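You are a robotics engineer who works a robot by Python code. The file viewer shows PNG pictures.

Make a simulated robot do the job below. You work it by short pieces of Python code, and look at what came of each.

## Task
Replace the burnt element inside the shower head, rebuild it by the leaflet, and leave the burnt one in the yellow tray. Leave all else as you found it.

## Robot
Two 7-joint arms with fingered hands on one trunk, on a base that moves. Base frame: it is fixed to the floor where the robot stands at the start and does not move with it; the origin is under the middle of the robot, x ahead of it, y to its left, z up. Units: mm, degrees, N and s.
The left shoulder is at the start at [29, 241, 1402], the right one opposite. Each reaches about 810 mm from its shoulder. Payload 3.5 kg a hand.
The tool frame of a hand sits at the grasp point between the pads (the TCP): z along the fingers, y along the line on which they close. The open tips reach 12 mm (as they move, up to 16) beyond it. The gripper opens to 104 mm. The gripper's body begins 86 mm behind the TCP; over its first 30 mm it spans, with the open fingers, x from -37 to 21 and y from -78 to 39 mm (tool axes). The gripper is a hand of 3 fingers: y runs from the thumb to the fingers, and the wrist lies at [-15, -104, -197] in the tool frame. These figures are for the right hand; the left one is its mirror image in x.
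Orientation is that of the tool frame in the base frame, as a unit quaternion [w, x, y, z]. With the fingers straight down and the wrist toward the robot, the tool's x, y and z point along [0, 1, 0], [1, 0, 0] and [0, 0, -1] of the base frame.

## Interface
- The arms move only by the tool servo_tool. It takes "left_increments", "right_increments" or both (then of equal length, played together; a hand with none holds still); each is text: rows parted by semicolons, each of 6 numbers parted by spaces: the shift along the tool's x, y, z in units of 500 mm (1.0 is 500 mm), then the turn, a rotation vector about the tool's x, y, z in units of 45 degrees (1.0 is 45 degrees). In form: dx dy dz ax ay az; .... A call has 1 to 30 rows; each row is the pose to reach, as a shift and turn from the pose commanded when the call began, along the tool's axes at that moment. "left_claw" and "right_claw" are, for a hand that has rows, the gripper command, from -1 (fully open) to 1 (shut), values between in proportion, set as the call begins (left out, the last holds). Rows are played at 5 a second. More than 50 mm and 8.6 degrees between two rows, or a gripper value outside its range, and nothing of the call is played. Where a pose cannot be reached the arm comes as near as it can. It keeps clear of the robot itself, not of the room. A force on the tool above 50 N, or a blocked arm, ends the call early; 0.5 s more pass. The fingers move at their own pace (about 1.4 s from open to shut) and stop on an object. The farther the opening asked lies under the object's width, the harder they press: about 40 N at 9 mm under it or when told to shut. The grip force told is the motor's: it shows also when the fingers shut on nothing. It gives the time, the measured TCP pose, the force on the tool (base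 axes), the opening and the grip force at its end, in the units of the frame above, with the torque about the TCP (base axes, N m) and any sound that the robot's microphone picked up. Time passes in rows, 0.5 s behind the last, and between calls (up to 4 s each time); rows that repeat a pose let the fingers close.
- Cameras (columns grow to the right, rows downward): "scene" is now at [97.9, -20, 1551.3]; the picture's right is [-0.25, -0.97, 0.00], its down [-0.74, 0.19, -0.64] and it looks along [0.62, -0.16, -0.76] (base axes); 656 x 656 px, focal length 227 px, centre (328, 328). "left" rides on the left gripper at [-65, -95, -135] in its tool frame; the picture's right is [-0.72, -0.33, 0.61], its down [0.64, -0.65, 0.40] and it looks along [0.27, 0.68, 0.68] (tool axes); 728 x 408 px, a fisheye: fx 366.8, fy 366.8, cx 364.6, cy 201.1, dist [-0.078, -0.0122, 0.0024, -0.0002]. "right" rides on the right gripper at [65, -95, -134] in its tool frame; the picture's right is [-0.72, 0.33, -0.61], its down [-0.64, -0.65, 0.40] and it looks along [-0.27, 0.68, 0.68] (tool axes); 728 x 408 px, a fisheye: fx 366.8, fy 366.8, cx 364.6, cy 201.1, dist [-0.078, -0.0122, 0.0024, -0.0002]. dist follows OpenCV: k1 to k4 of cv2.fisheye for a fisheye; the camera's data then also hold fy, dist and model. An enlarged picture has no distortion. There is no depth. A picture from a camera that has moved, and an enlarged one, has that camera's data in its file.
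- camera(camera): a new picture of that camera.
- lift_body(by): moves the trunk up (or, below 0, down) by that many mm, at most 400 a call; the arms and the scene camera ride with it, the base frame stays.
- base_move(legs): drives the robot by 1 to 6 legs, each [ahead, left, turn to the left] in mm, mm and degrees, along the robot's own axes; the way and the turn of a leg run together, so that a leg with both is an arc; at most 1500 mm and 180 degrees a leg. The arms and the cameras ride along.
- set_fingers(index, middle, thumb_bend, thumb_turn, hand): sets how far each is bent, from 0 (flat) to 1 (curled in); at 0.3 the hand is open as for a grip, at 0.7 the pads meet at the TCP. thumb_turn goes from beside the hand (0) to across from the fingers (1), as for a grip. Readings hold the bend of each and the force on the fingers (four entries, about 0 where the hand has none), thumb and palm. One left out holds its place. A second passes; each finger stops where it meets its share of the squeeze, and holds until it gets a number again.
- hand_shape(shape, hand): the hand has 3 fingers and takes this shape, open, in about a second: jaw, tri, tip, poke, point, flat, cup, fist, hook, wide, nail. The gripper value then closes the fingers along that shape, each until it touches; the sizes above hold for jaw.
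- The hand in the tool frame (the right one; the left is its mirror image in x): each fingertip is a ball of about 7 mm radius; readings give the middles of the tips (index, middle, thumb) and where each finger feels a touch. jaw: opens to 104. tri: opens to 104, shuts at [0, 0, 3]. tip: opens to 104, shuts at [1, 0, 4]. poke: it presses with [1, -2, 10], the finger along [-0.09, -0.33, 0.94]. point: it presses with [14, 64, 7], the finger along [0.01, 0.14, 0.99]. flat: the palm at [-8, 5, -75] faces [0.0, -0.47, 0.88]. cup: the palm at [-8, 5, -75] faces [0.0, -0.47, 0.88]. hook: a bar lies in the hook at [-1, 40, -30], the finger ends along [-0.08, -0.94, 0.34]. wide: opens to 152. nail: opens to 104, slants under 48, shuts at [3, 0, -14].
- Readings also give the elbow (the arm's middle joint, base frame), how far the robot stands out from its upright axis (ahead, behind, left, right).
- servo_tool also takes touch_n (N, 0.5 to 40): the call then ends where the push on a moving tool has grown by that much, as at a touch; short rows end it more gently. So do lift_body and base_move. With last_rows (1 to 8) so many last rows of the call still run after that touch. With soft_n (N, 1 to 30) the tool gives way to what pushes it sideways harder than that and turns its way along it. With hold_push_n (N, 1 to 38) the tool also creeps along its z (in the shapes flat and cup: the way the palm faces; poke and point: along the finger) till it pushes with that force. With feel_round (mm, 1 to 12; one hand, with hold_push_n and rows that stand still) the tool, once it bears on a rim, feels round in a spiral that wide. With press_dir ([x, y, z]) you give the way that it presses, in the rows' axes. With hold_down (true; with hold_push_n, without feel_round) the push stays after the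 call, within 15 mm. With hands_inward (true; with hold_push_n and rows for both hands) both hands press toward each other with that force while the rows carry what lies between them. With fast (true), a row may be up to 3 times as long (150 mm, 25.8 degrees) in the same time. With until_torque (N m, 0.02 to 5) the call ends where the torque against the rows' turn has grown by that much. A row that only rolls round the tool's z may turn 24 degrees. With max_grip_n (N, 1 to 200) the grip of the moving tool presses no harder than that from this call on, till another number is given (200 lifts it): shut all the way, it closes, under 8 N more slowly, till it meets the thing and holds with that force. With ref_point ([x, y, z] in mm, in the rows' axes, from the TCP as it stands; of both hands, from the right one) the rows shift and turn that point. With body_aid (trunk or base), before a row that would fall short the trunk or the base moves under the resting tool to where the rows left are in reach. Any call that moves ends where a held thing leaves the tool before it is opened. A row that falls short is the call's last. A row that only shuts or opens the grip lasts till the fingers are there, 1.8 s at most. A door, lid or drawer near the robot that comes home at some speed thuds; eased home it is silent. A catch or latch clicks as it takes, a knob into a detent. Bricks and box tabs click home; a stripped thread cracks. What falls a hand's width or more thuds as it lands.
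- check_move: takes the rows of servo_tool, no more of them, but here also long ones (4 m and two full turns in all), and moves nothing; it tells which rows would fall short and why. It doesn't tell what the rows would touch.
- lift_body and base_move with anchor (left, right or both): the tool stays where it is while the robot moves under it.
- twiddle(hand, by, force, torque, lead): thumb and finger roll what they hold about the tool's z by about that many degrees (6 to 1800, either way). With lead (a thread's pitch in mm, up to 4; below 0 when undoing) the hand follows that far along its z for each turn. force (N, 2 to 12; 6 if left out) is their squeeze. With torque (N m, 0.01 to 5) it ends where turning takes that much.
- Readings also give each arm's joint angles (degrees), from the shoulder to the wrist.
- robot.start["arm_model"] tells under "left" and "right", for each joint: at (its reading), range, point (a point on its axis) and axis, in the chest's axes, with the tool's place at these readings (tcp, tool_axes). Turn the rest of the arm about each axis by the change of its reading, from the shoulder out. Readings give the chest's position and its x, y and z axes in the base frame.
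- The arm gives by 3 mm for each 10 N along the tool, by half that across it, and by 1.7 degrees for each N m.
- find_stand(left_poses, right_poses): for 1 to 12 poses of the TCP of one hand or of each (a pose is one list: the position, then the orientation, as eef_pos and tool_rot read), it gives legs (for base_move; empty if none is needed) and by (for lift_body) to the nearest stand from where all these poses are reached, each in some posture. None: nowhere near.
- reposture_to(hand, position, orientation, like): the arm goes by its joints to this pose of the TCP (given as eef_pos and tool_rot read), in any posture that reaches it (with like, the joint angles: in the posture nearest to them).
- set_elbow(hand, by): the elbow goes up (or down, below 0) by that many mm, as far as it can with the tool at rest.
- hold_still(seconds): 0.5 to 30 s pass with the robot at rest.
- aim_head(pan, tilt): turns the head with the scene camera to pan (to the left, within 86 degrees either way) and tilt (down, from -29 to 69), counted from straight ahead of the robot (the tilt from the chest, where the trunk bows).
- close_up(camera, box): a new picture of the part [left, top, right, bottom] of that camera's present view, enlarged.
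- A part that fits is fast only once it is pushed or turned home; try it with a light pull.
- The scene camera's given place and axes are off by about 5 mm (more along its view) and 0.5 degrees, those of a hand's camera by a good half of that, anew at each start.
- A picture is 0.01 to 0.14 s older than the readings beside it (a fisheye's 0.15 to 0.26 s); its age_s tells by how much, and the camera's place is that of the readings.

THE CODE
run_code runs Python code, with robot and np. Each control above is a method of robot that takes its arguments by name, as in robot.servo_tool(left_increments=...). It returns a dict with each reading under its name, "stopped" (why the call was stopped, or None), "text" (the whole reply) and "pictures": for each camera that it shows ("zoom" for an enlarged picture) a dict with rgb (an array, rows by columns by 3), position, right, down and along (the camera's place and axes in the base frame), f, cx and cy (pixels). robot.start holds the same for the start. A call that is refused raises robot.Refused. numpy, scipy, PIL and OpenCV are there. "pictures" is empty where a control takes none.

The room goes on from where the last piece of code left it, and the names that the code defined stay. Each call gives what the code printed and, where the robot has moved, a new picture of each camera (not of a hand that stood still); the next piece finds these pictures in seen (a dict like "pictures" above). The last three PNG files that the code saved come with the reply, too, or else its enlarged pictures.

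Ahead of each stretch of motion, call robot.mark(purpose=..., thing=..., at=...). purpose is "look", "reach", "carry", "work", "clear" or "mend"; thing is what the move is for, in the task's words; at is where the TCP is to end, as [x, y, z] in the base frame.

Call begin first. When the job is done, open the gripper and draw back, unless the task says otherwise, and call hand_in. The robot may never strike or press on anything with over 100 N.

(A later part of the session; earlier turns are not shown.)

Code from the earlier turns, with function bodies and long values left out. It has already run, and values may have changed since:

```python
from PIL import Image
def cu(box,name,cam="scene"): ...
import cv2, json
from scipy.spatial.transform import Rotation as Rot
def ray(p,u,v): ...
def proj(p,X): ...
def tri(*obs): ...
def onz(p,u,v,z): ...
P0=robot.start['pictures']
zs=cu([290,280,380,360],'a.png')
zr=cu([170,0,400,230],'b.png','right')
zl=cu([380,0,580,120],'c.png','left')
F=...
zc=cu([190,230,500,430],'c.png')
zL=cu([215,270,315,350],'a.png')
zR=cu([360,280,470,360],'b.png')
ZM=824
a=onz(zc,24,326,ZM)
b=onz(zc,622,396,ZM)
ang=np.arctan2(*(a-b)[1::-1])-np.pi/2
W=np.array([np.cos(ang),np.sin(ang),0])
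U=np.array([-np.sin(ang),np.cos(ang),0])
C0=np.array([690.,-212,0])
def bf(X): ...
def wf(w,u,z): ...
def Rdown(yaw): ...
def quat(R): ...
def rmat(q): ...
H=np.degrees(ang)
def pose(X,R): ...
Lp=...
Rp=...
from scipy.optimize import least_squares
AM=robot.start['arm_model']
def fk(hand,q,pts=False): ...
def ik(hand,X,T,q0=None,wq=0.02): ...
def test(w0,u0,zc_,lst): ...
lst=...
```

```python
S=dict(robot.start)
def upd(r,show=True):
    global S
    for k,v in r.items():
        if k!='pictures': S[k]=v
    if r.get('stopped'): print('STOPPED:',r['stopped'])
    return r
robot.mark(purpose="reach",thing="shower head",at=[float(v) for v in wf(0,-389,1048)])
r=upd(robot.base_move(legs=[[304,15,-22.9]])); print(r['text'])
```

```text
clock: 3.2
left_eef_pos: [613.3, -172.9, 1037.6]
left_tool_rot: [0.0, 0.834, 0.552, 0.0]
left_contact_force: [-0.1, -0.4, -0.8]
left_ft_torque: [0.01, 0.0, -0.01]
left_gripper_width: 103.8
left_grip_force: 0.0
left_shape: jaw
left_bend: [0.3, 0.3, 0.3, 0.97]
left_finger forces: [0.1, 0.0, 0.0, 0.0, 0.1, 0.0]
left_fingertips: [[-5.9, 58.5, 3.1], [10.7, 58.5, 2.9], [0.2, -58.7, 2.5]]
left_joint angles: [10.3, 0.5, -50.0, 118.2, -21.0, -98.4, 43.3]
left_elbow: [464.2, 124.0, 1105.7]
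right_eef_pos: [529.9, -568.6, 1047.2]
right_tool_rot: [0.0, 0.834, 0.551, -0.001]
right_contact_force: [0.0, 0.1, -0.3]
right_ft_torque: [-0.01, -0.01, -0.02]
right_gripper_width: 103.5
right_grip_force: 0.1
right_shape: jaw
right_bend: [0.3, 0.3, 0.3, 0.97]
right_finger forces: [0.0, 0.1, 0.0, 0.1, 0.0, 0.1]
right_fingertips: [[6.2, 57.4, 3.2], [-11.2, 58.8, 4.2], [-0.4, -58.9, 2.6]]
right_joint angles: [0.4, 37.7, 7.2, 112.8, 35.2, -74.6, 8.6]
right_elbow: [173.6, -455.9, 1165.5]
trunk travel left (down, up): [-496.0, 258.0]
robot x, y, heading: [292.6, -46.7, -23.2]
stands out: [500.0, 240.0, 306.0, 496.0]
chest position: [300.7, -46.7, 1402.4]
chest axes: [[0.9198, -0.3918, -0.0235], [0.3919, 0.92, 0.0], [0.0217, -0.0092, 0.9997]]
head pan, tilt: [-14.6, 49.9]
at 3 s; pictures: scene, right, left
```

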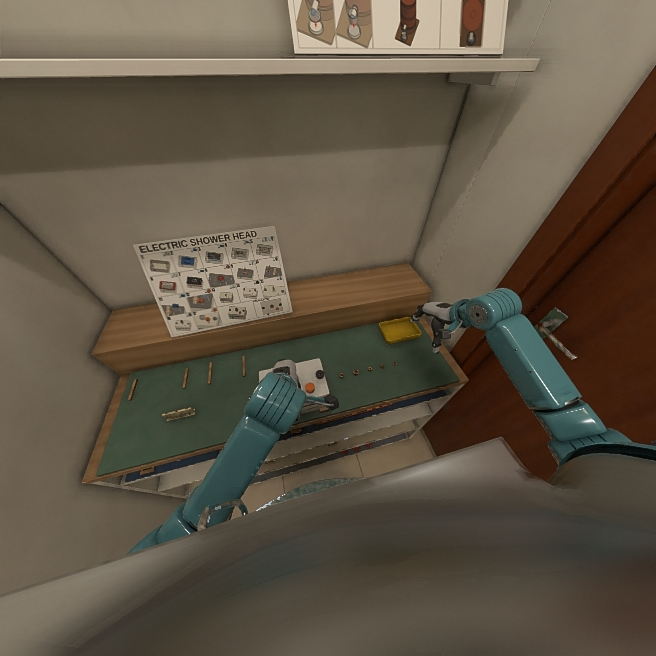

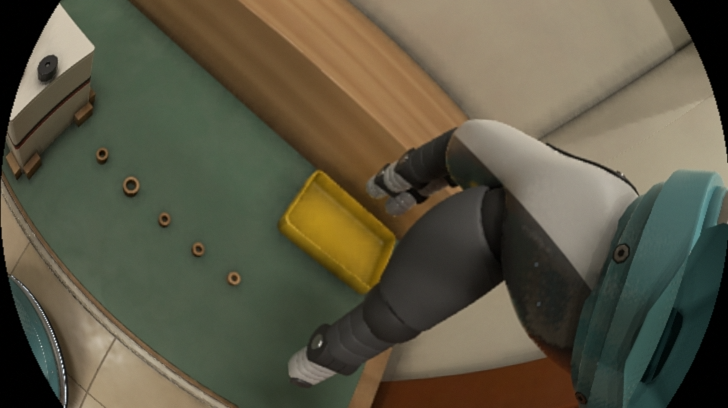

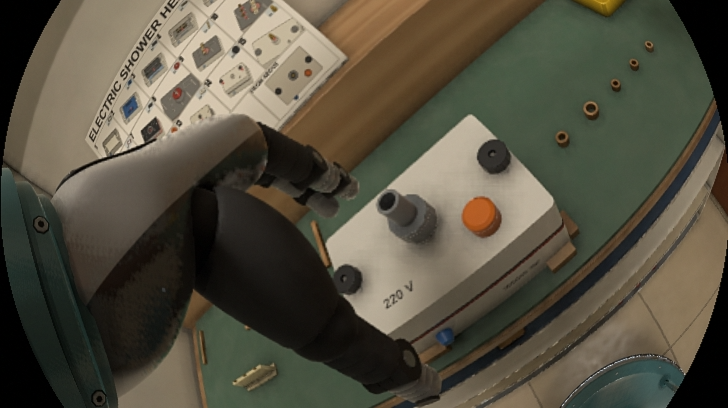

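```python
P1=dict(seen)
cu([135,230,215,310],'a.png');cu([205,222,285,302],'b.png');cu([150,0,250,100],'c.png','left')
```

```text
at 3 s; pictures: a.png, b.png, c.png
```

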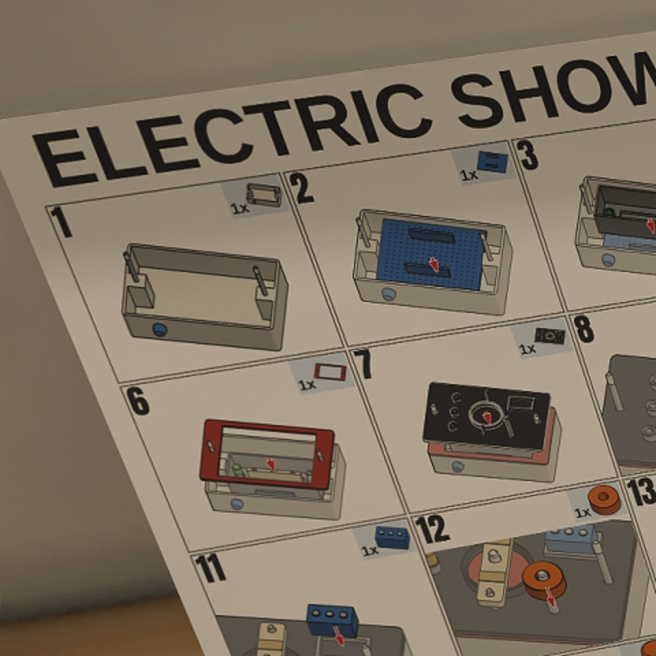

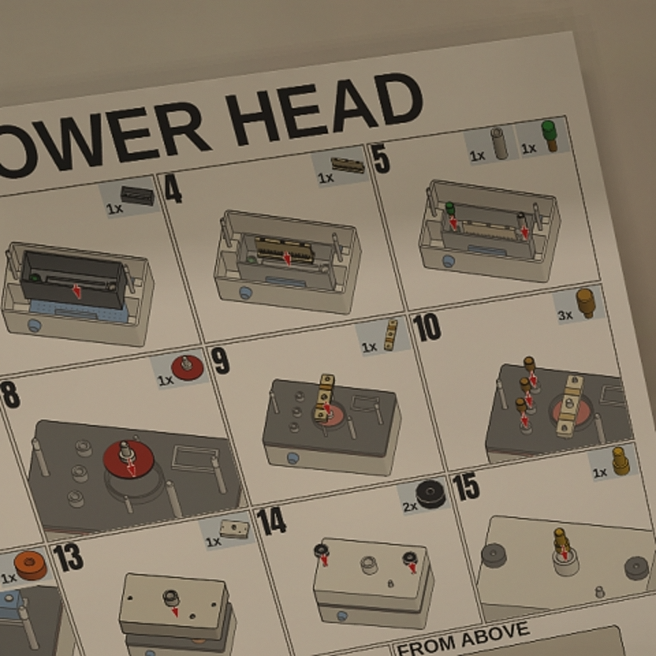

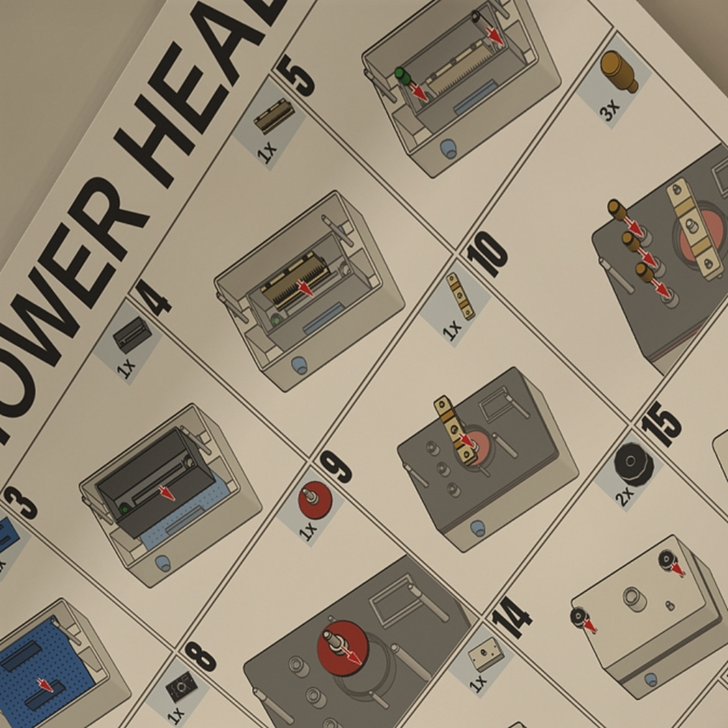

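```python
cu([140,10,200,70],'a.png','left');cu([160,55,230,125],'b.png','left');cu([158,393,202,437],'c.png')
```

```text
at 3 s; pictures: a.png, b.png, c.png
```

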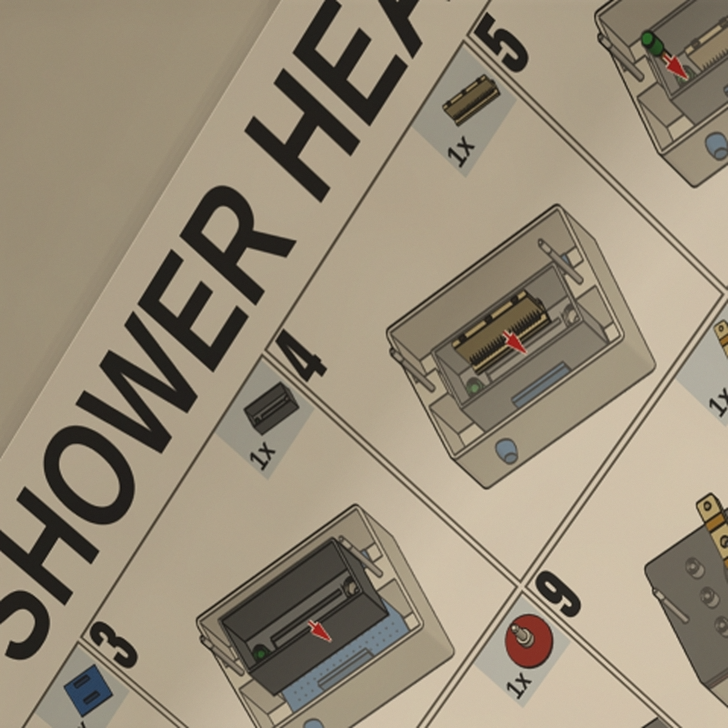

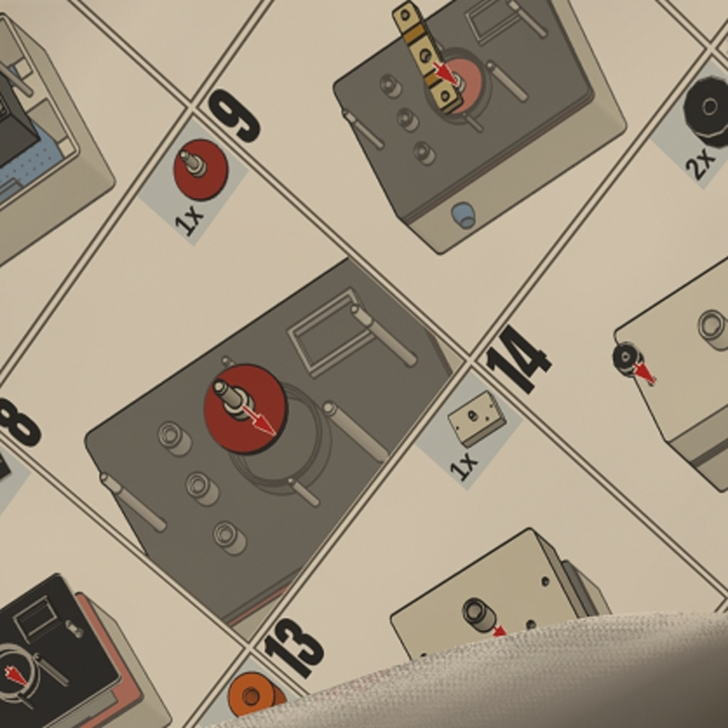

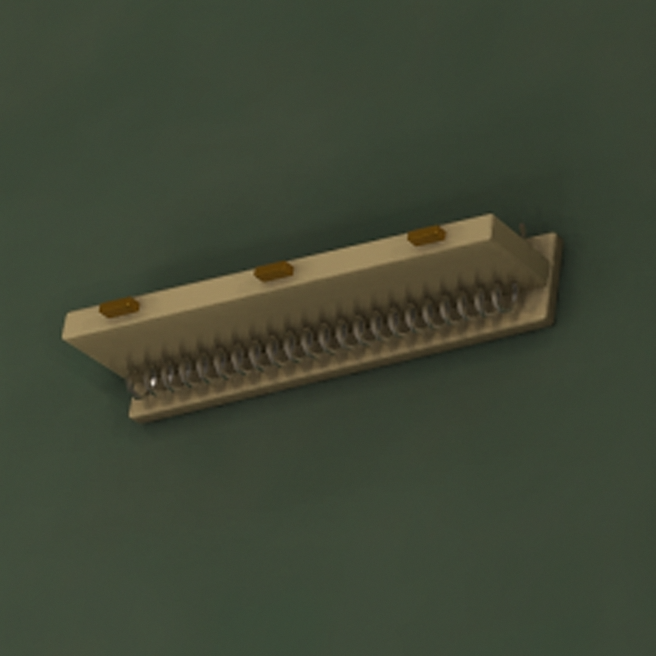

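```python
zl1=cu([320,90,580,350],'a.png','left');zl2=cu([220,345,290,408],'b.png','left');zr1=cu([10,20,290,300],'c.png','right')
```

```text
at 3 s; pictures: a.png, b.png, c.png
```

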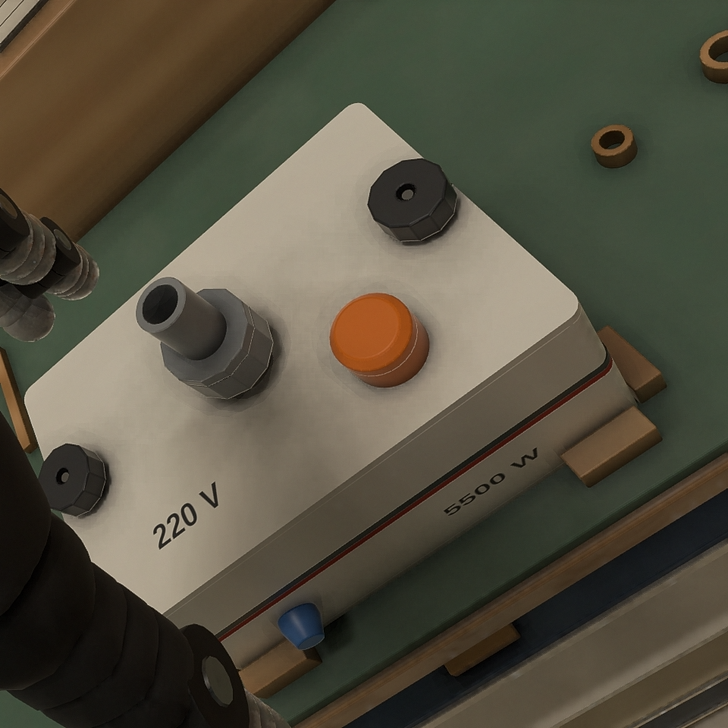

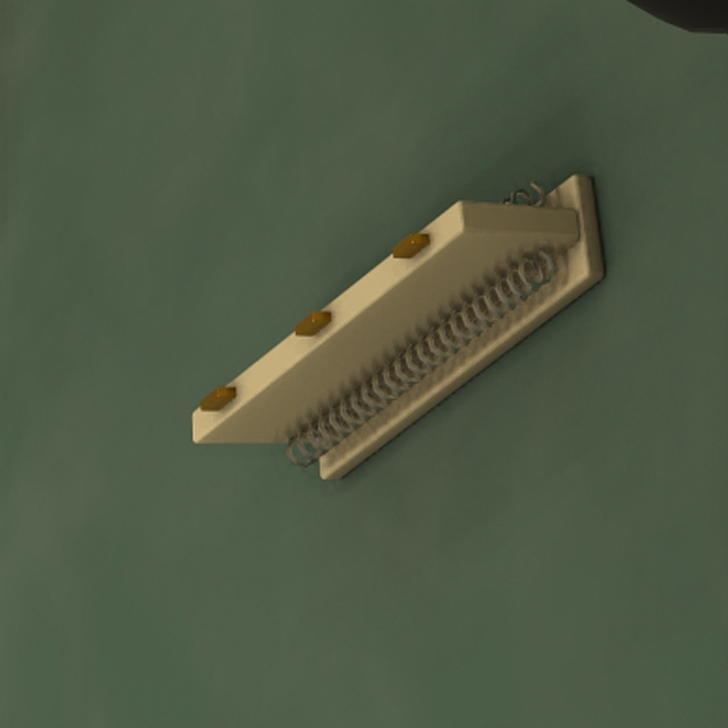

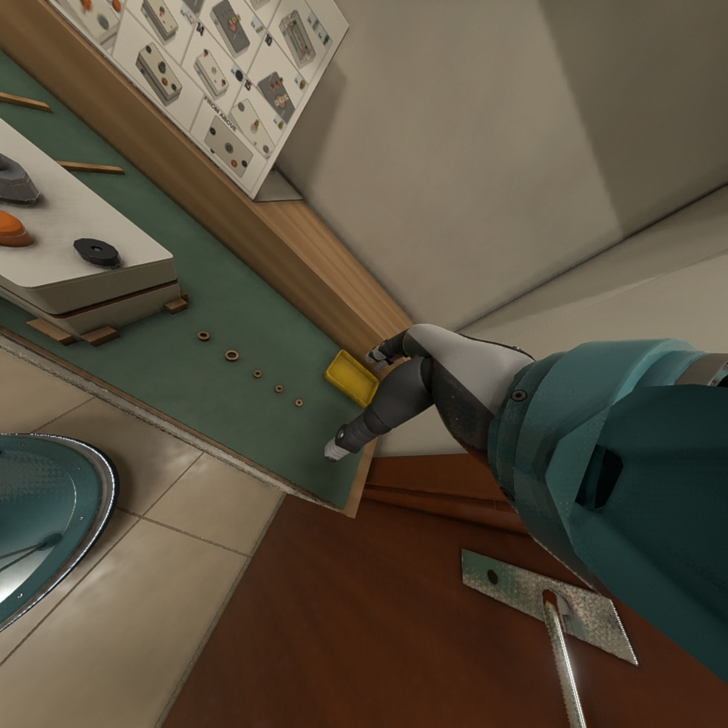

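```python
from scipy.spatial.transform import Slerp
def cur(hand): return np.array(S[hand+'_eef_pos'],float),rmat(S[hand+'_tool_rot'])
def Rb(yaw): return Rdown(H+yaw)
def curve(pts,rad):
    pts=[np.array(p,float) for p in pts]; out=[pts[0]]
    for i in range(1,len(pts)-1):
        a,b,c=pts[i-1],pts[i],pts[i+1]; l1=np.linalg.norm(b-a); l2=np.linalg.norm(c-b)
        r1=min(rad,l1*(0.5 if i>1 else 0.8)); r2=min(rad,l2*(0.5 if i<len(pts)-2 else 0.8))
        p=b+(a-b)/max(l1,1e-6)*r1; q=b+(c-b)/max(l2,1e-6)*r2
        out+=[(1-t)**2*p+2*t*(1-t)*b+t*t*q for t in np.linspace(0,1,12)]
    out.append(pts[-1]); out=np.array(out)
    s=np.r_[0,np.cumsum(np.linalg.norm(np.diff(out,axis=0),axis=1))]
    return out,s
def ease(t,a=0.3):
    t=np.asarray(t,float); v=1/(1-a)
    return np.where(t<a,v*t*t/(2*a),np.where(t>1-a,1-v*(1-t)**2/(2*a),v*(t-a/2)))
def nrows(hand,pts,R,step,rad=30,rspan=(0,1),astep=7):
    X0,R0=cur(hand); c,s=curve([X0]+list(pts),rad)
    a=0 if R is None else np.degrees(np.linalg.norm(Rot.from_matrix(R0.T@R).as_rotvec()))
    return int(max(2,np.ceil(s[-1]/step/0.7),np.ceil(a/astep/0.7/(rspan[1]-rspan[0]))))
def poses(hand,pts,R,n,rad=30,rspan=(0,1)):
    X0,R0=cur(hand); c,s=curve([X0]+list(pts),rad); e=ease(np.arange(1,n+1)/n)
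    Xs=np.stack([np.interp(e*s[-1],s,c[:,i]) for i in range(3)],1)
    rv=np.zeros(3) if R is None else Rot.from_matrix(R0.T@R).as_rotvec()
    f=np.clip((e-rspan[0])/(rspan[1]-rspan[0]),0,1)
    return [(X,R0@Rot.from_rotvec(rv*k).as_matrix()) for X,k in zip(Xs,f)]
def rows(hand,ps):
    X0,R0=cur(hand)
    return ';'.join(' '.join('%.5f'%v for v in np.r_[R0.T@(X-X0)/500,np.degrees(Rot.from_matrix(R0.T@R).as_rotvec())/45]) for X,R in ps)
def claw(mm): return float(np.clip(1-mm/52,-1,1))
def st(hand):
    X,R=cur(hand); y=R[:,1]; yaw=np.degrees(np.arctan2(y[1],y[0]))-H; z=R[:,2]
    print(hand,'t=%.1f'%S['clock'],'bf',bf(X),'yaw %.1f'%yaw,'zdir(w,u) %.1f %.1f'%(np.degrees(z@W),np.degrees(z@U)),'F(w,u,z)',np.array([np.dot(S[hand+'_contact_force'],a) for a in (W,U,[0,0,1])]),'T',S[hand+'_ft_torque'],'open',S[hand+'_gripper_width'],'grip',S[hand+'_grip_force'],'ff',S[hand+'_finger forces'])
def extra(r):
    known=('clock','left_','right_','trunk travel','robot x','stands out','chest ','head pan')
    for l in r['text'].split('\n'):
        if not l.startswith(known) or 'touch' in l: print('  >',l)
def go(left=None,right=None,step=40,n=None,hold=0,rad=30,check=False,**kw):
    # left/right = dict(pts=[...],R=..,mm=..,rspan=..)
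    hs={h:d for h,d in (('left',left),('right',right)) if d}
    if n is None: n=max(nrows(h,d['pts'],d.get('R'),step,rad,d.get('rspan',(0,1))) for h,d in hs.items())
    a={}
    for h,d in hs.items():
        ps=poses(h,d['pts'],d.get('R'),n,rad,d.get('rspan',(0,1))); ps+=[ps[-1]]*hold
        a[h+'_increments']=rows(h,ps)
        if d.get('mm') is not None and not check: a[h+'_claw']=claw(d['mm'])
    if check: 
        print(n,robot.check_move(**a)['text']); return
    r=upd(robot.servo_tool(**a,**kw)); extra(r)
    for h in hs: st(h)
    return r
L=dict(pts=[wf(-10,165,1060)],R=Rb(-15),mm=44); R_=dict(pts=[wf(-36,-46,1062)],R=Rb(0),mm=44)
go(L,R_,check=True)
robot.mark(purpose="reach",thing="orange knob",at=[float(v) for v in wf(-36,-46,982)])
r=go(L,R_)
P2={k:v for k,v in r['pictures'].items()}; print(P2.keys())
zl2_=cu([250,30,560,340],'a.png','left'); zr2_=cu([180,60,440,320],'b.png','right')
```

```text
13 every row is in reach
left fingertips at the last pose, as now bent (base frame): [[787.0, -97.0, 1058.0], [799.0, -84.0, 1057.0], [699.0, -20.0, 1059.0]]
right fingertips at the last pose, as now bent (base frame): [[695.0, -258.0, 1060.0], [689.0, -274.0, 1059.0], [584.0, -218.0, 1061.0]]
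  > left joints allow a turn about the tool's z of: [220.0, -70.0]
  > right joints allow a turn about the tool's z of: [30.0, -240.0]
left t=6.0 bf [  -9.8  165.4 1062.3] yaw -15.1 zdir(w,u) -0.1 0.1 F(w,u,z) [-0.  -0.7  0.5] T [0.01, 0.02, -0.02] open 44.6 grip 0.1 ff [0.0, 0.0, 0.1, 0.1, 0.1, 0.1]
right t=6.0 bf [ -35.1  -45.3 1064. ] yaw -0.3 zdir(w,u) 0.0 -0.2 F(w,u,z) [ 0.5  0.3 -0.7] T [0.0, 0.02, -0.01] open 43.0 grip 0.1 ff [0.1, 0.1, 0.1, 0.0, 0.1, 0.0]
dict_keys([])
at 6 s; pictures: scene, right, left, a.png, b.png
```

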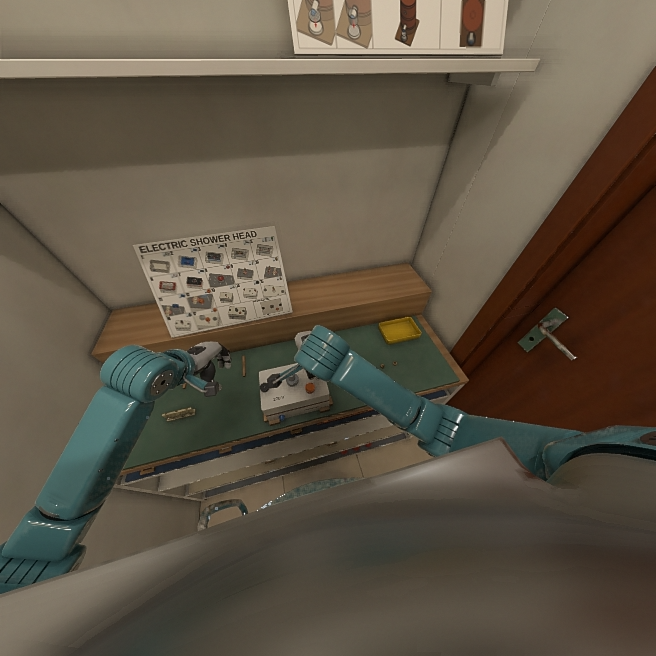

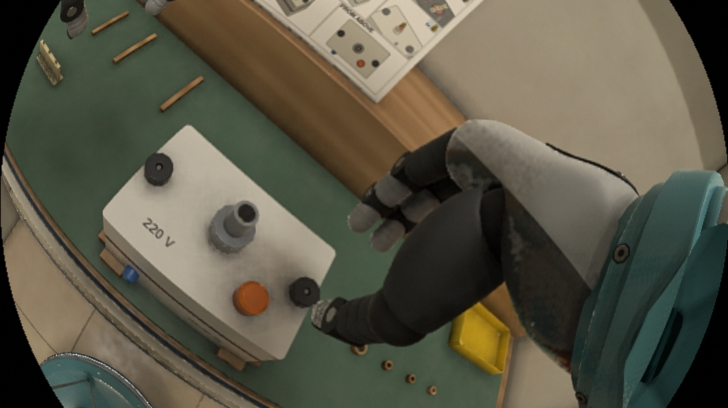

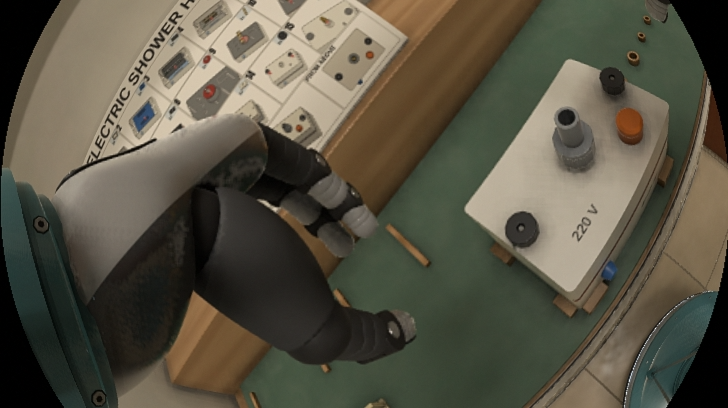

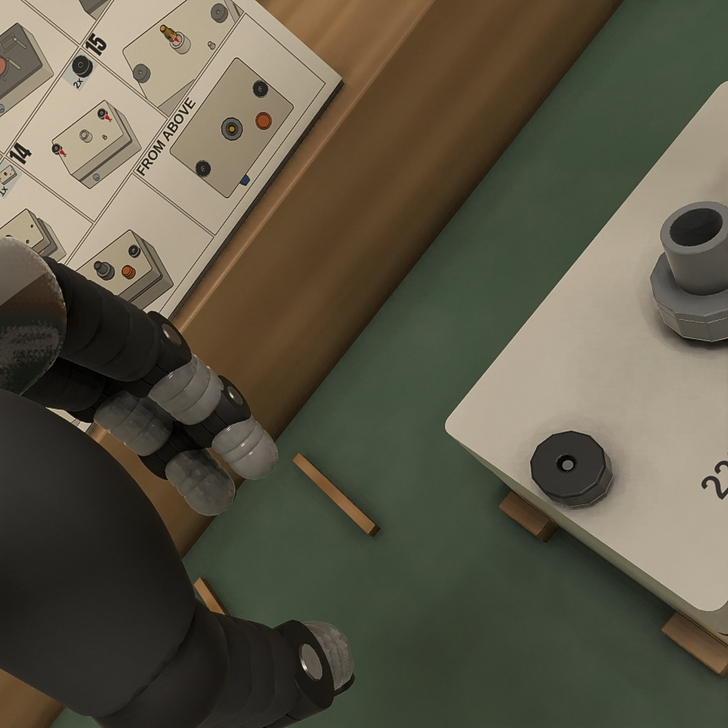

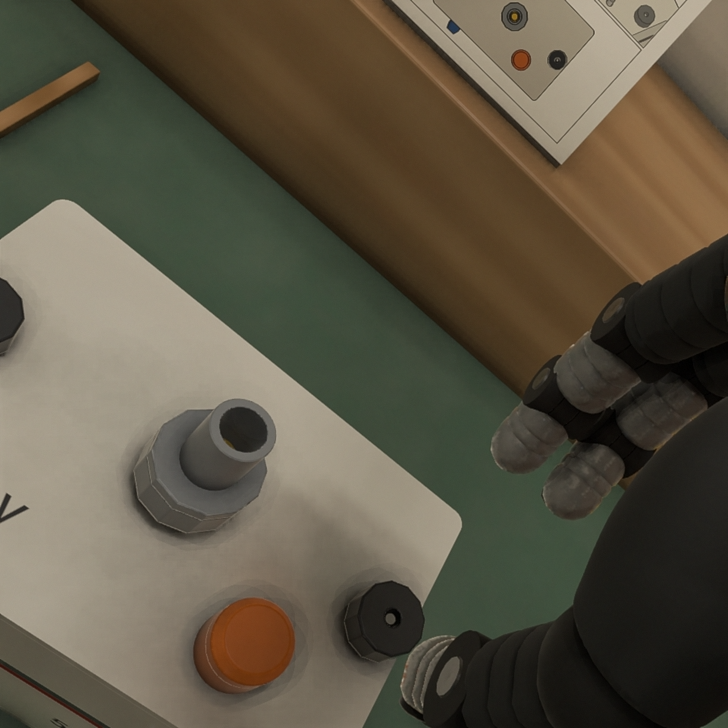

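```python
from scipy import ndimage as ndi
from PIL import ImageDraw
def projN(p,X):
    d=np.asarray(X,float)-np.array(p['position'])
    c=np.stack([d@np.array(p['right']),d@np.array(p['down']),d@np.array(p['along'])],-1)
    f=p['f']; fy=p.get('fy',f)
    if p.get('dist') is not None and len(p.get('dist'))>0:
        k=p['dist']; r=np.hypot(c[...,0],c[...,1]); th=np.arctan2(r,c[...,2])
        rd=th*(1+k[0]*th**2+k[1]*th**4+k[2]*th**6+k[3]*th**8)/np.maximum(r,1e-9)
        return np.stack([p['cx']+f*rd*c[...,0],p['cy']+fy*rd*c[...,1]],-1)
    return np.stack([p['cx']+f*c[...,0]/c[...,2],p['cy']+fy*c[...,1]/c[...,2]],-1)
def ortho(p,w,u,z,hw,hu=None,s=10):
    hu=hu or hw
    ws=w+hw-(np.arange(int(2*hw*s))+.5)/s; us=u+hu-(np.arange(int(2*hu*s))+.5)/s
    X=C0+ws[:,None,None]*W+us[None,:,None]*U+np.array([0,0,z])
    uv=(projN(p,X)-0.5).astype(np.float32)
    return cv2.remap(p['rgb'],uv[...,0],uv[...,1],cv2.INTER_CUBIC)
FULL={}
def full(cam):
    FULL[cam]=robot.camera(camera=cam)['pictures'][cam]; return FULL[cam]
def snap(cam,w,u,z,half,hu=None):
    p=FULL[cam]; hu=hu or half
    uv=projN(p,np.array([wf(w+a*half,u+b*hu,z) for a in(-1,1) for b in(-1,1)]))
    lo=uv.min(0);hi=uv.max(0); c=(lo+hi)/2; h=max((hi-lo).max()/2,12)
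    Hh,Ww=p['rgb'].shape[:2]
    box=[max(0,c[0]-h),max(0,c[1]-h),min(Ww,c[0]+h),min(Hh,c[1]+h)]
    z_=robot.close_up(camera=cam,box=[int(round(v)) for v in box])['pictures']['zoom']; z_=dict(z_); z_['cam']=cam
    return z_
def fitc(p,w,u,z,r,sr=5,dr=0.8,s=10,sign=0):
    hw=r+sr+3; im=ortho(p,w,u,z,hw,s=s); g=ndi.gaussian_filter(im.astype(float),(1.2,1.2,0))
    gy,gx=np.gradient(g,axis=(0,1)); th=np.linspace(0,2*np.pi,72,endpoint=False); c0=hw*s-.5
    def sc(cx,cy,rr):
        x=np.asarray(cx)[...,None]+rr*s*np.cos(th); y=np.asarray(cy)[...,None]+rr*s*np.sin(th)
        v=np.stack([ndi.map_coordinates(gx[...,k],[y,x],order=1)*np.cos(th)+ndi.map_coordinates(gy[...,k],[y,x],order=1)*np.sin(th) for k in range(3)],-1)
        if sign: v=np.maximum(v*sign,0)
        return np.sqrt(np.linalg.norm(v,axis=-1)).mean(-1)
    gg=np.arange(-sr*s,sr*s+1,2.); CX,CY=np.meshgrid(c0+gg,c0+gg); best=(-1,)
    for rr in np.arange(r-dr,r+dr+.01,0.2):
        v=sc(CX,CY,rr); i=np.unravel_index(v.argmax(),v.shape)
        if v[i]>best[0]: best=(v[i],CX[i],CY[i],rr)
    from scipy.optimize import minimize
    o=minimize(lambda a:-sc(a[0],a[1],a[2]/s),[best[1],best[2],best[3]*s],method='Nelder-Mead',options=dict(initial_simplex=np.array([best[1],best[2],best[3]*s])+np.r_[np.zeros((1,3)),np.eye(3)])).x
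    I=Image.fromarray(im); d=ImageDraw.Draw(I)
    for t in th[::3]: x=o[0]+o[2]*np.cos(t);y=o[1]+o[2]*np.sin(t); d.ellipse([x-1,y-1,x+1,y+1],fill=(0,255,255))
    return np.array([w-(o[1]-c0)/s,u-(o[0]-c0)/s,z]),o[2]/s,I
def montage(ims,name,cols=5,sz=240):
    rws=(len(ims)+cols-1)//cols; M=Image.new('RGB',(cols*sz,rws*sz))
    for i,(t,I) in enumerate(ims):
        I=(Image.fromarray(I) if isinstance(I,np.ndarray) else I).resize((sz,sz)); ImageDraw.Draw(I).text((3,3),t,fill=(255,255,0)); M.paste(I,((i%cols)*sz,(i//cols)*sz))
    M.save(name)
for c in ('scene','left','right'): full(c)
FE={'nutL':(0,84.5,932,3.0,0),'nutR':(0,-84.5,932,3.0,0),'inlet':(0,0,971,5.6,1),'knob':(-36,-46,935,10.5,0),'r1':(23,-167,833,4.5,1),'r2':(23,-220,833,7,1)}
V2={}
ims=[]
for cam in ('left','right','scene'):
    for k,(w,u,z,r,sg) in FE.items():
        try:
            V2[cam,k]=snap(cam,w,u,z,22)
            ims.append((cam+' '+k,ortho(V2[cam,k],w,u,z,20,s=6)))
        except Exception as e: print(cam,k,e)
montage(ims,'a.png',6,200)
```

```text
at 6 s; pictures: a.png
```

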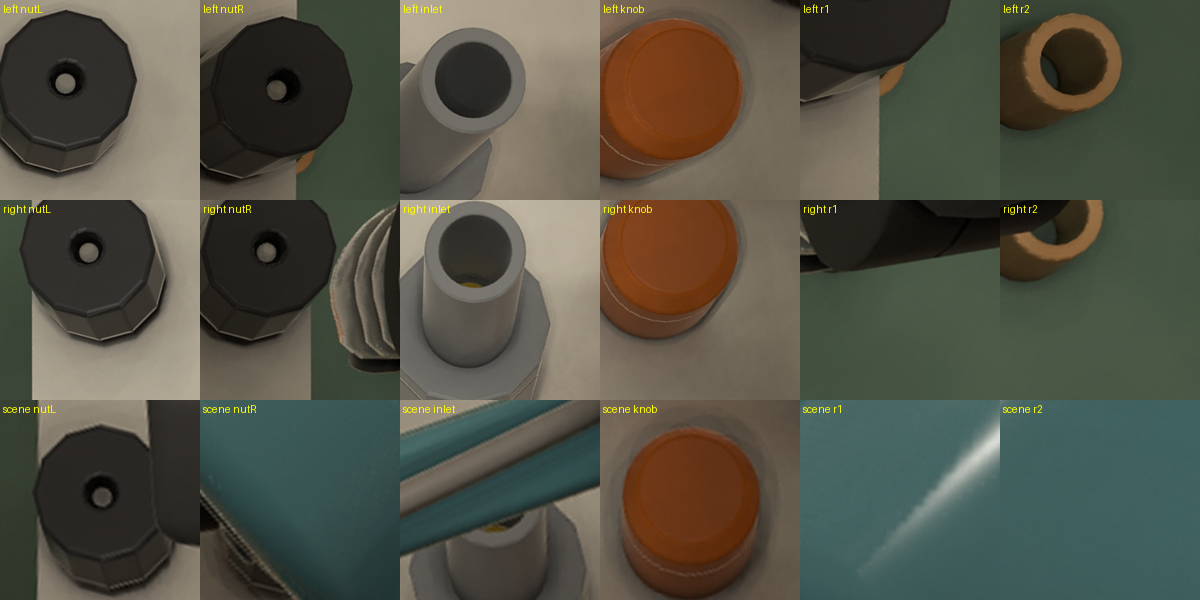

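```python
def tipview(hand,name,P=None,box=None):
    X,R=cur(hand); p0=FULL[hand]
    T=np.array([X+R@np.array(t) for t in S[hand+'_fingertips']])
    uv=projN(p0,T); lo=uv.min(0)-35; hi=uv.max(0)+35; c=(lo+hi)/2; h=(hi-lo).max()/2
    p=dict(robot.close_up(camera=hand,box=box or [int(c[0]-h),int(c[1]-h),int(c[0]+h),int(min(408,c[1]+h))])['pictures']['zoom']); p['cam']=hand
    q=P(p) if P else p
    I=Image.fromarray(p['rgb']); d=ImageDraw.Draw(I)
    for t in T:
        v=t-q['position']; v/=np.linalg.norm(v); a=np.cross(v,[0,0,1]);a/=np.linalg.norm(a); b=np.cross(v,a)
        for th in np.linspace(0,2*np.pi,36):
            x,y=projN(q,t+7*(a*np.cos(th)+b*np.sin(th))); d.ellipse([x-1,y-1,x+1,y+1],fill=(0,255,255))
    I.save(name); print(hand,S[hand+'_fingertips'],projN(q,T)); return p,T
tl=tipview('left','a.png'); tr=tipview('right','b.png')
```

```text
left [[-6.1, 29.5, 4.2], [11.1, 28.4, 4.7], [0.5, -30.2, 3.4]] [[341.1 138.1]
 [258.1 220.4]
 [472.5 549.3]]
right [[6.3, 29.6, 3.9], [-11.7, 28.9, 4.1], [-0.2, -29.7, 3.2]] [[391.9 139. ]
 [482.  222.8]
 [255.8 547.1]]
at 6 s; pictures: a.png, b.png
```

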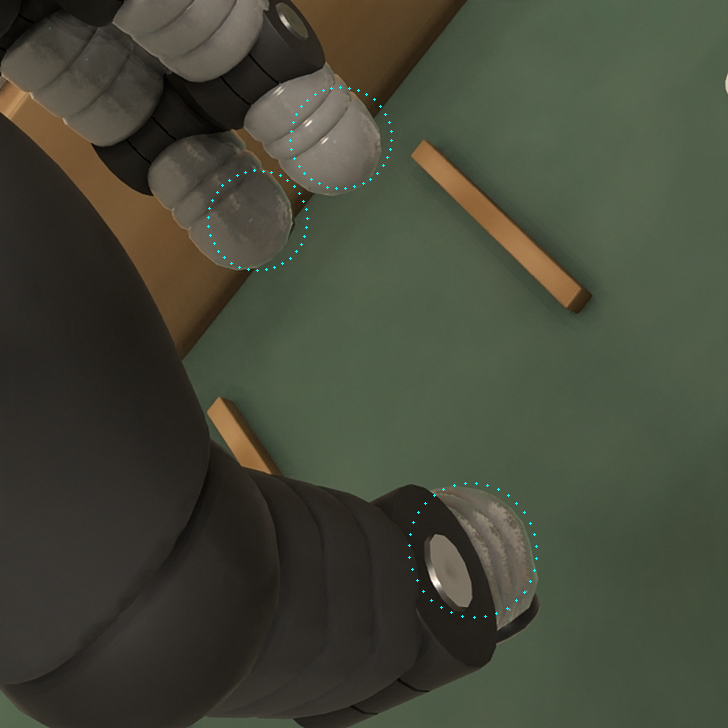

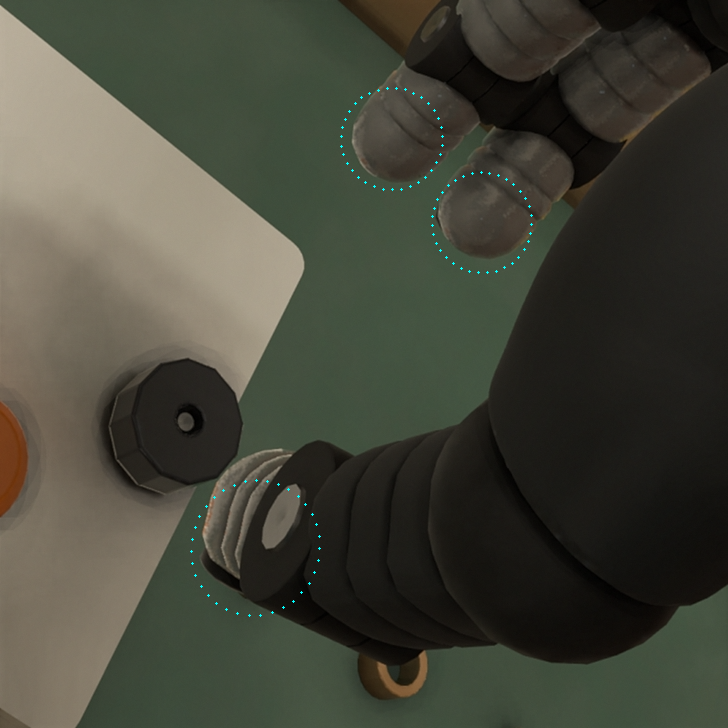

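```python
OBS=[]  # (feature, picture(no rgb needed), u, v, sigma_mm, epoch)
def addfit(k,p,w,u,z,r,sr=5,dr=0.4,sign=0,ep=1,sig=0.25,ims=None):
    X,rr,I=fitc(p,w,u,z,r,sr,dr,sign=sign); uv=projN(p,wf(*X))
    OBS.append((k,p,uv[0],uv[1],sig,ep))
    if ims is not None: ims.append(('%s %s r%.1f'%(p['cam'],k,rr),I))
    return X,rr
for p,c in ((zs,'scene'),(zr,'right'),(zl,'left'),(zl1,'left'),(zr1,'right'),(zL,'scene'),(zR,'scene'),(zc,'scene')): p['cam']=c
ims=[]
for cam,k in [('left','nutL'),('left','nutR'),('right','nutL'),('right','nutR'),('scene','nutL')]:
    w,u,z=FE[k][:3]; print(cam,k,addfit('stud'+k[-1],V2[cam,k],w+6,u+5,z-2,1.9,sr=7,sign=-1,ims=ims))
for cam in ('left','right'):
    print(addfit('inlet',V2[cam,'inlet'],7,6,971,7.5,sign=1,ims=ims))
    print(addfit('knob',V2[cam,'knob'],-31,-40,935,10.3,ims=ims,sig=0.5))
print(addfit('r2',V2['left','r2'],30,-215,833,6.5,sign=1,ims=ims))
for p,ep in ((zl1,1),(zr,0),(zl,0),(zs,0)):
    print(addfit('inlet',p,3,2,971,7.5,sr=7,sign=1,ims=ims,ep=ep))
    print(addfit('r1',p,25,-166,833,4.5,sr=7,dr=0.8,sign=1,ims=ims,ep=ep))
for k in ('nutL','nutR'):
    w,u,z=FE[k][:3]; print(addfit('stud'+k[-1],zl1,w+3,u+5,z-2,1.9,sr=7,sign=-1,ims=ims))
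montage(ims,'a.png',7,170)
for (p,T),obs in ((tl,[(330,143),(243,220),(474,553)]),(tr,[(402,131),(488,209),(270,514)])):
    for t,(a,b) in zip(T,obs): OBS.append((t,p,a,b,0.8,1))
robot.mark(purpose="reach",thing="orange knob",at=[float(v) for v in wf(-32,-42,982)])
r=upd(robot.lift_body(by=-80)); extra(r); st('left'); st('right'); print(S['chest position'],S['stands out'],S['chest axes'])
```

```text
left nutL (array([  4.2,  91.1, 930. ]), np.float64(2.0106336026049503))
left nutR (array([  2.9, -81.4, 930. ]), np.float64(1.9892380042804028))
right nutL (array([ 10.5,  87.2, 930. ]), np.float64(1.9408505872388282))
right nutR (array([ 10.5, -78.5, 930. ]), np.float64(1.9386440172273658))
scene nutL (array([  1.7,  84.4, 930. ]), np.float64(1.926080428329121))
(array([  4. ,   5.4, 971. ]), np.float64(7.609662188226418))
(array([-32.6, -42.6, 935. ]), np.float64(11.095961169417217))
(array([  9.7,   5. , 971. ]), np.float64(7.30410245677875))
(array([-32.9, -35.5, 935. ]), np.float64(10.743849674793095))
(array([  30.7, -214.7,  833. ]), np.float64(6.701812228406304))
(array([  4.7,   4.7, 971. ]), np.float64(7.595643580760109))
(array([  29.9, -167. ,  833. ]), np.float64(4.75461756930725))
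(array([  2.5,  -1.2, 971. ]), np.float64(7.203790676318933))
(array([  31.7, -167.4,  833. ]), np.float64(4.523182242233287))
(array([  5.2,   1.3, 971. ]), np.float64(7.4526163039326265))
(array([  24.7, -167.7,  833. ]), np.float64(4.6823000371620385))
(array([ -4.3,   0.2, 971. ]), np.float64(7.289362223805279))
(array([  21.9, -166.7,  833. ]), np.float64(4.586660750934792))
(array([  4.3,  89.9, 930. ]), np.float64(2.0186769210564655))
(array([  3.6, -82.8, 930. ]), np.float64(2.03244986696892))
left t=7.6 bf [ -9.3 164.6 980.7] yaw -15.0 zdir(w,u) -0.0 0.2 F(w,u,z) [-0.8 -0.8  0. ] T [-0.03, -0.03, 0.01] open 44.6 grip 0.0 ff [0.0, 0.1, 0.0, 0.0, 0.1, 0.0]
right t=7.6 bf [-36.3 -45.9 984.1] yaw -0.3 zdir(w,u) 0.0 0.0 F(w,u,z) [ 0.5  0.3 -0.5] T [0.03, 0.02, 0.0] open 43.0 grip 0.0 ff [0.1, 0.0, 0.0, 0.1, 0.0, 0.0]
[308.9, -49.9, 1321.6] [489.0, 240.0, 434.0, 301.0] [[0.9187, -0.3914, -0.0529], [0.392, 0.92, 0.0001], [0.0486, -0.0208, 0.9986]]
at 8 s; pictures: scene, right, left, a.png
```

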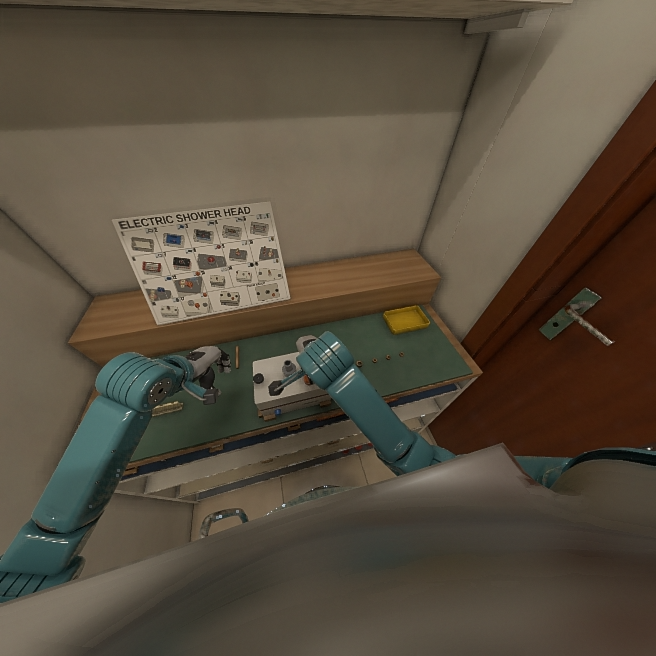

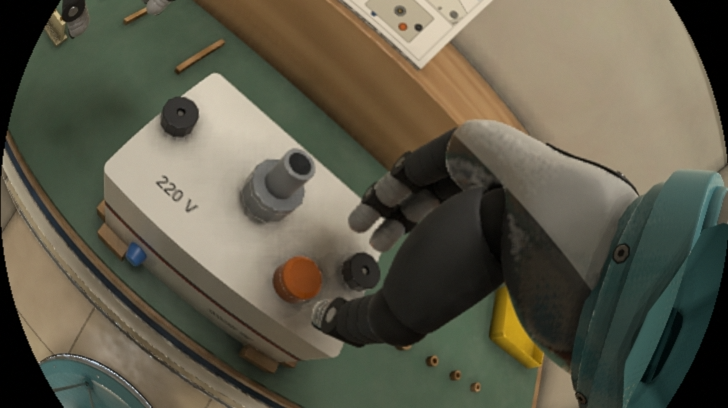

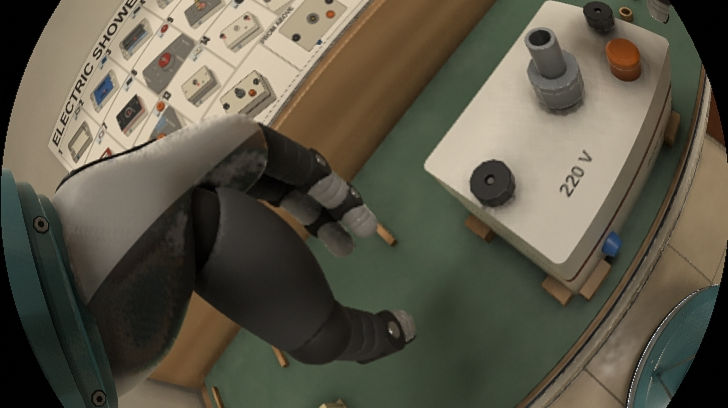

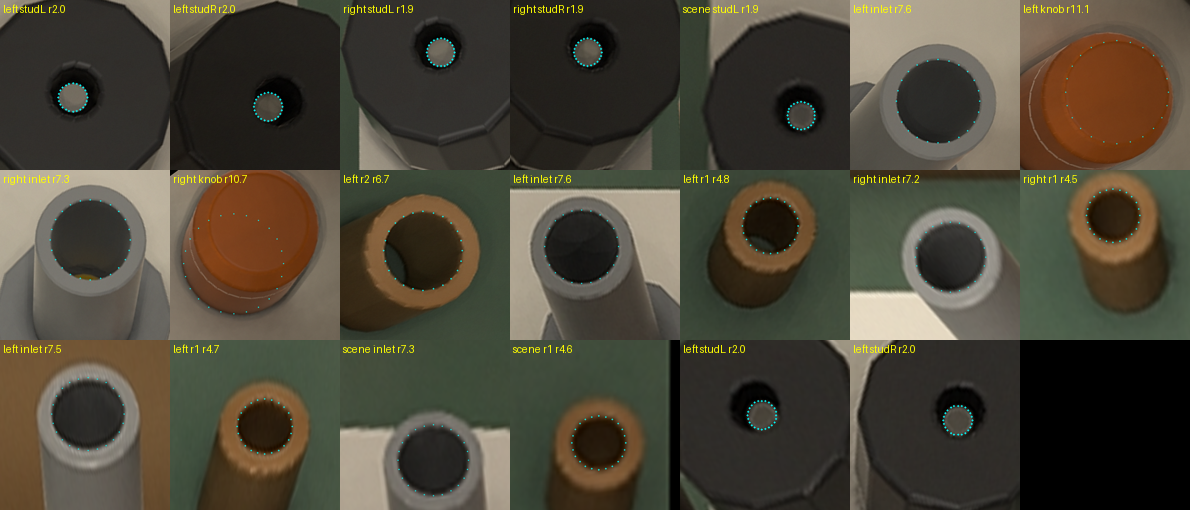

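```python
OBS=[o for o in OBS if not (isinstance(o[0],str) and o[0]=='knob')]
for c in ('scene','left','right'): full(c)
ims=[];V3={}
FE2={'studL':(6,89,930,1.95,-1),'studR':(6,-80,930,1.95,-1),'inlet':(6,5,971,7.45,1),'r1':(28,-165,833,4.6,1),'r2':(28,-215,833,6.6,1),'r3':(26,-268,833,4,1),'r4':(26,-316,833,4,1),'r5':(26,-365,833,4,1)}
for cam,ks in (('left',['studL','studR','inlet']),('right',['studL','studR','inlet','r3','r4','r5']),('scene',['studL','inlet','r2','r3','r4','r5'])):
    for k in ks:
        w,u,z,rr,sg=FE2[k]; p=V3[cam,k]=snap(cam,w,u,z,24)
        print(cam,k,addfit(k,p,w,u,z,rr,sr=8,dr=0.3 if k[0]!='r' else .8,sign=sg,ims=ims))
for k in ('r2','r3','r4','r5'):
    w,u,z,rr,sg=FE2[k]; print(addfit(k,zR,w-4,u-3,z,rr,sr=7,dr=.8,sign=1,ims=ims,ep=0))
w,u,z,rr,sg=FE2['r2']; print(addfit('r2',zr,w,u-3,z,rr,sr=7,dr=.8,sign=1,ims=ims,ep=0))
montage(ims,'a.png',7,170)
```

```text
left studL (array([  4.1,  88.9, 930. ]), np.float64(2.0175530034070044))
left studR (array([  3. , -84.9, 930. ]), np.float64(1.9532439978039258))
left inlet (array([  4.4,   2. , 971. ]), np.float64(7.6674663071376585))
right studL (array([  7.9,  84.6, 930. ]), np.float64(1.9225231756950805))
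right studR (array([  8. , -80.2, 930. ]), np.float64(1.895990184690909))
right inlet (array([  6.5,   3.1, 971. ]), np.float64(7.20471016950327))
right r3 (array([  34. , -263.6,  833. ]), np.float64(4.332047130016551))
right r4 (array([  34.1, -310.5,  833. ]), np.float64(4.541781682429582))
right r5 (array([  35. , -357.5,  833. ]), np.float64(2.2376244731508352))
scene studL (array([  1.4,  84.1, 930. ]), np.float64(1.932951510068012))
scene inlet (array([  0.7,   1.2, 971. ]), np.float64(7.370211103017897))
scene r2 (array([  28.3, -218.5,  833. ]), np.float64(6.599114801696106))
scene r3 (array([  26.9, -271.2,  833. ]), np.float64(3.6827183522087523))
scene r4 (array([  26.6, -319.6,  833. ]), np.float64(3.6891635123687756))
scene r5 (array([  26.3, -368.1,  833. ]), np.float64(3.6746326888654535))
(array([  21.7, -220.3,  833. ]), np.float64(6.533012806491847))
(array([  19.9, -273.3,  833. ]), np.float64(3.6150358464744783))
(array([  19.6, -321.9,  833. ]), np.float64(3.629331817276456))
(array([  19.5, -370.5,  833. ]), np.float64(3.6280613254549805))
(array([  31.6, -220.2,  833. ]), np.float64(6.443230289582888))
at 8 s; pictures: a.png
```

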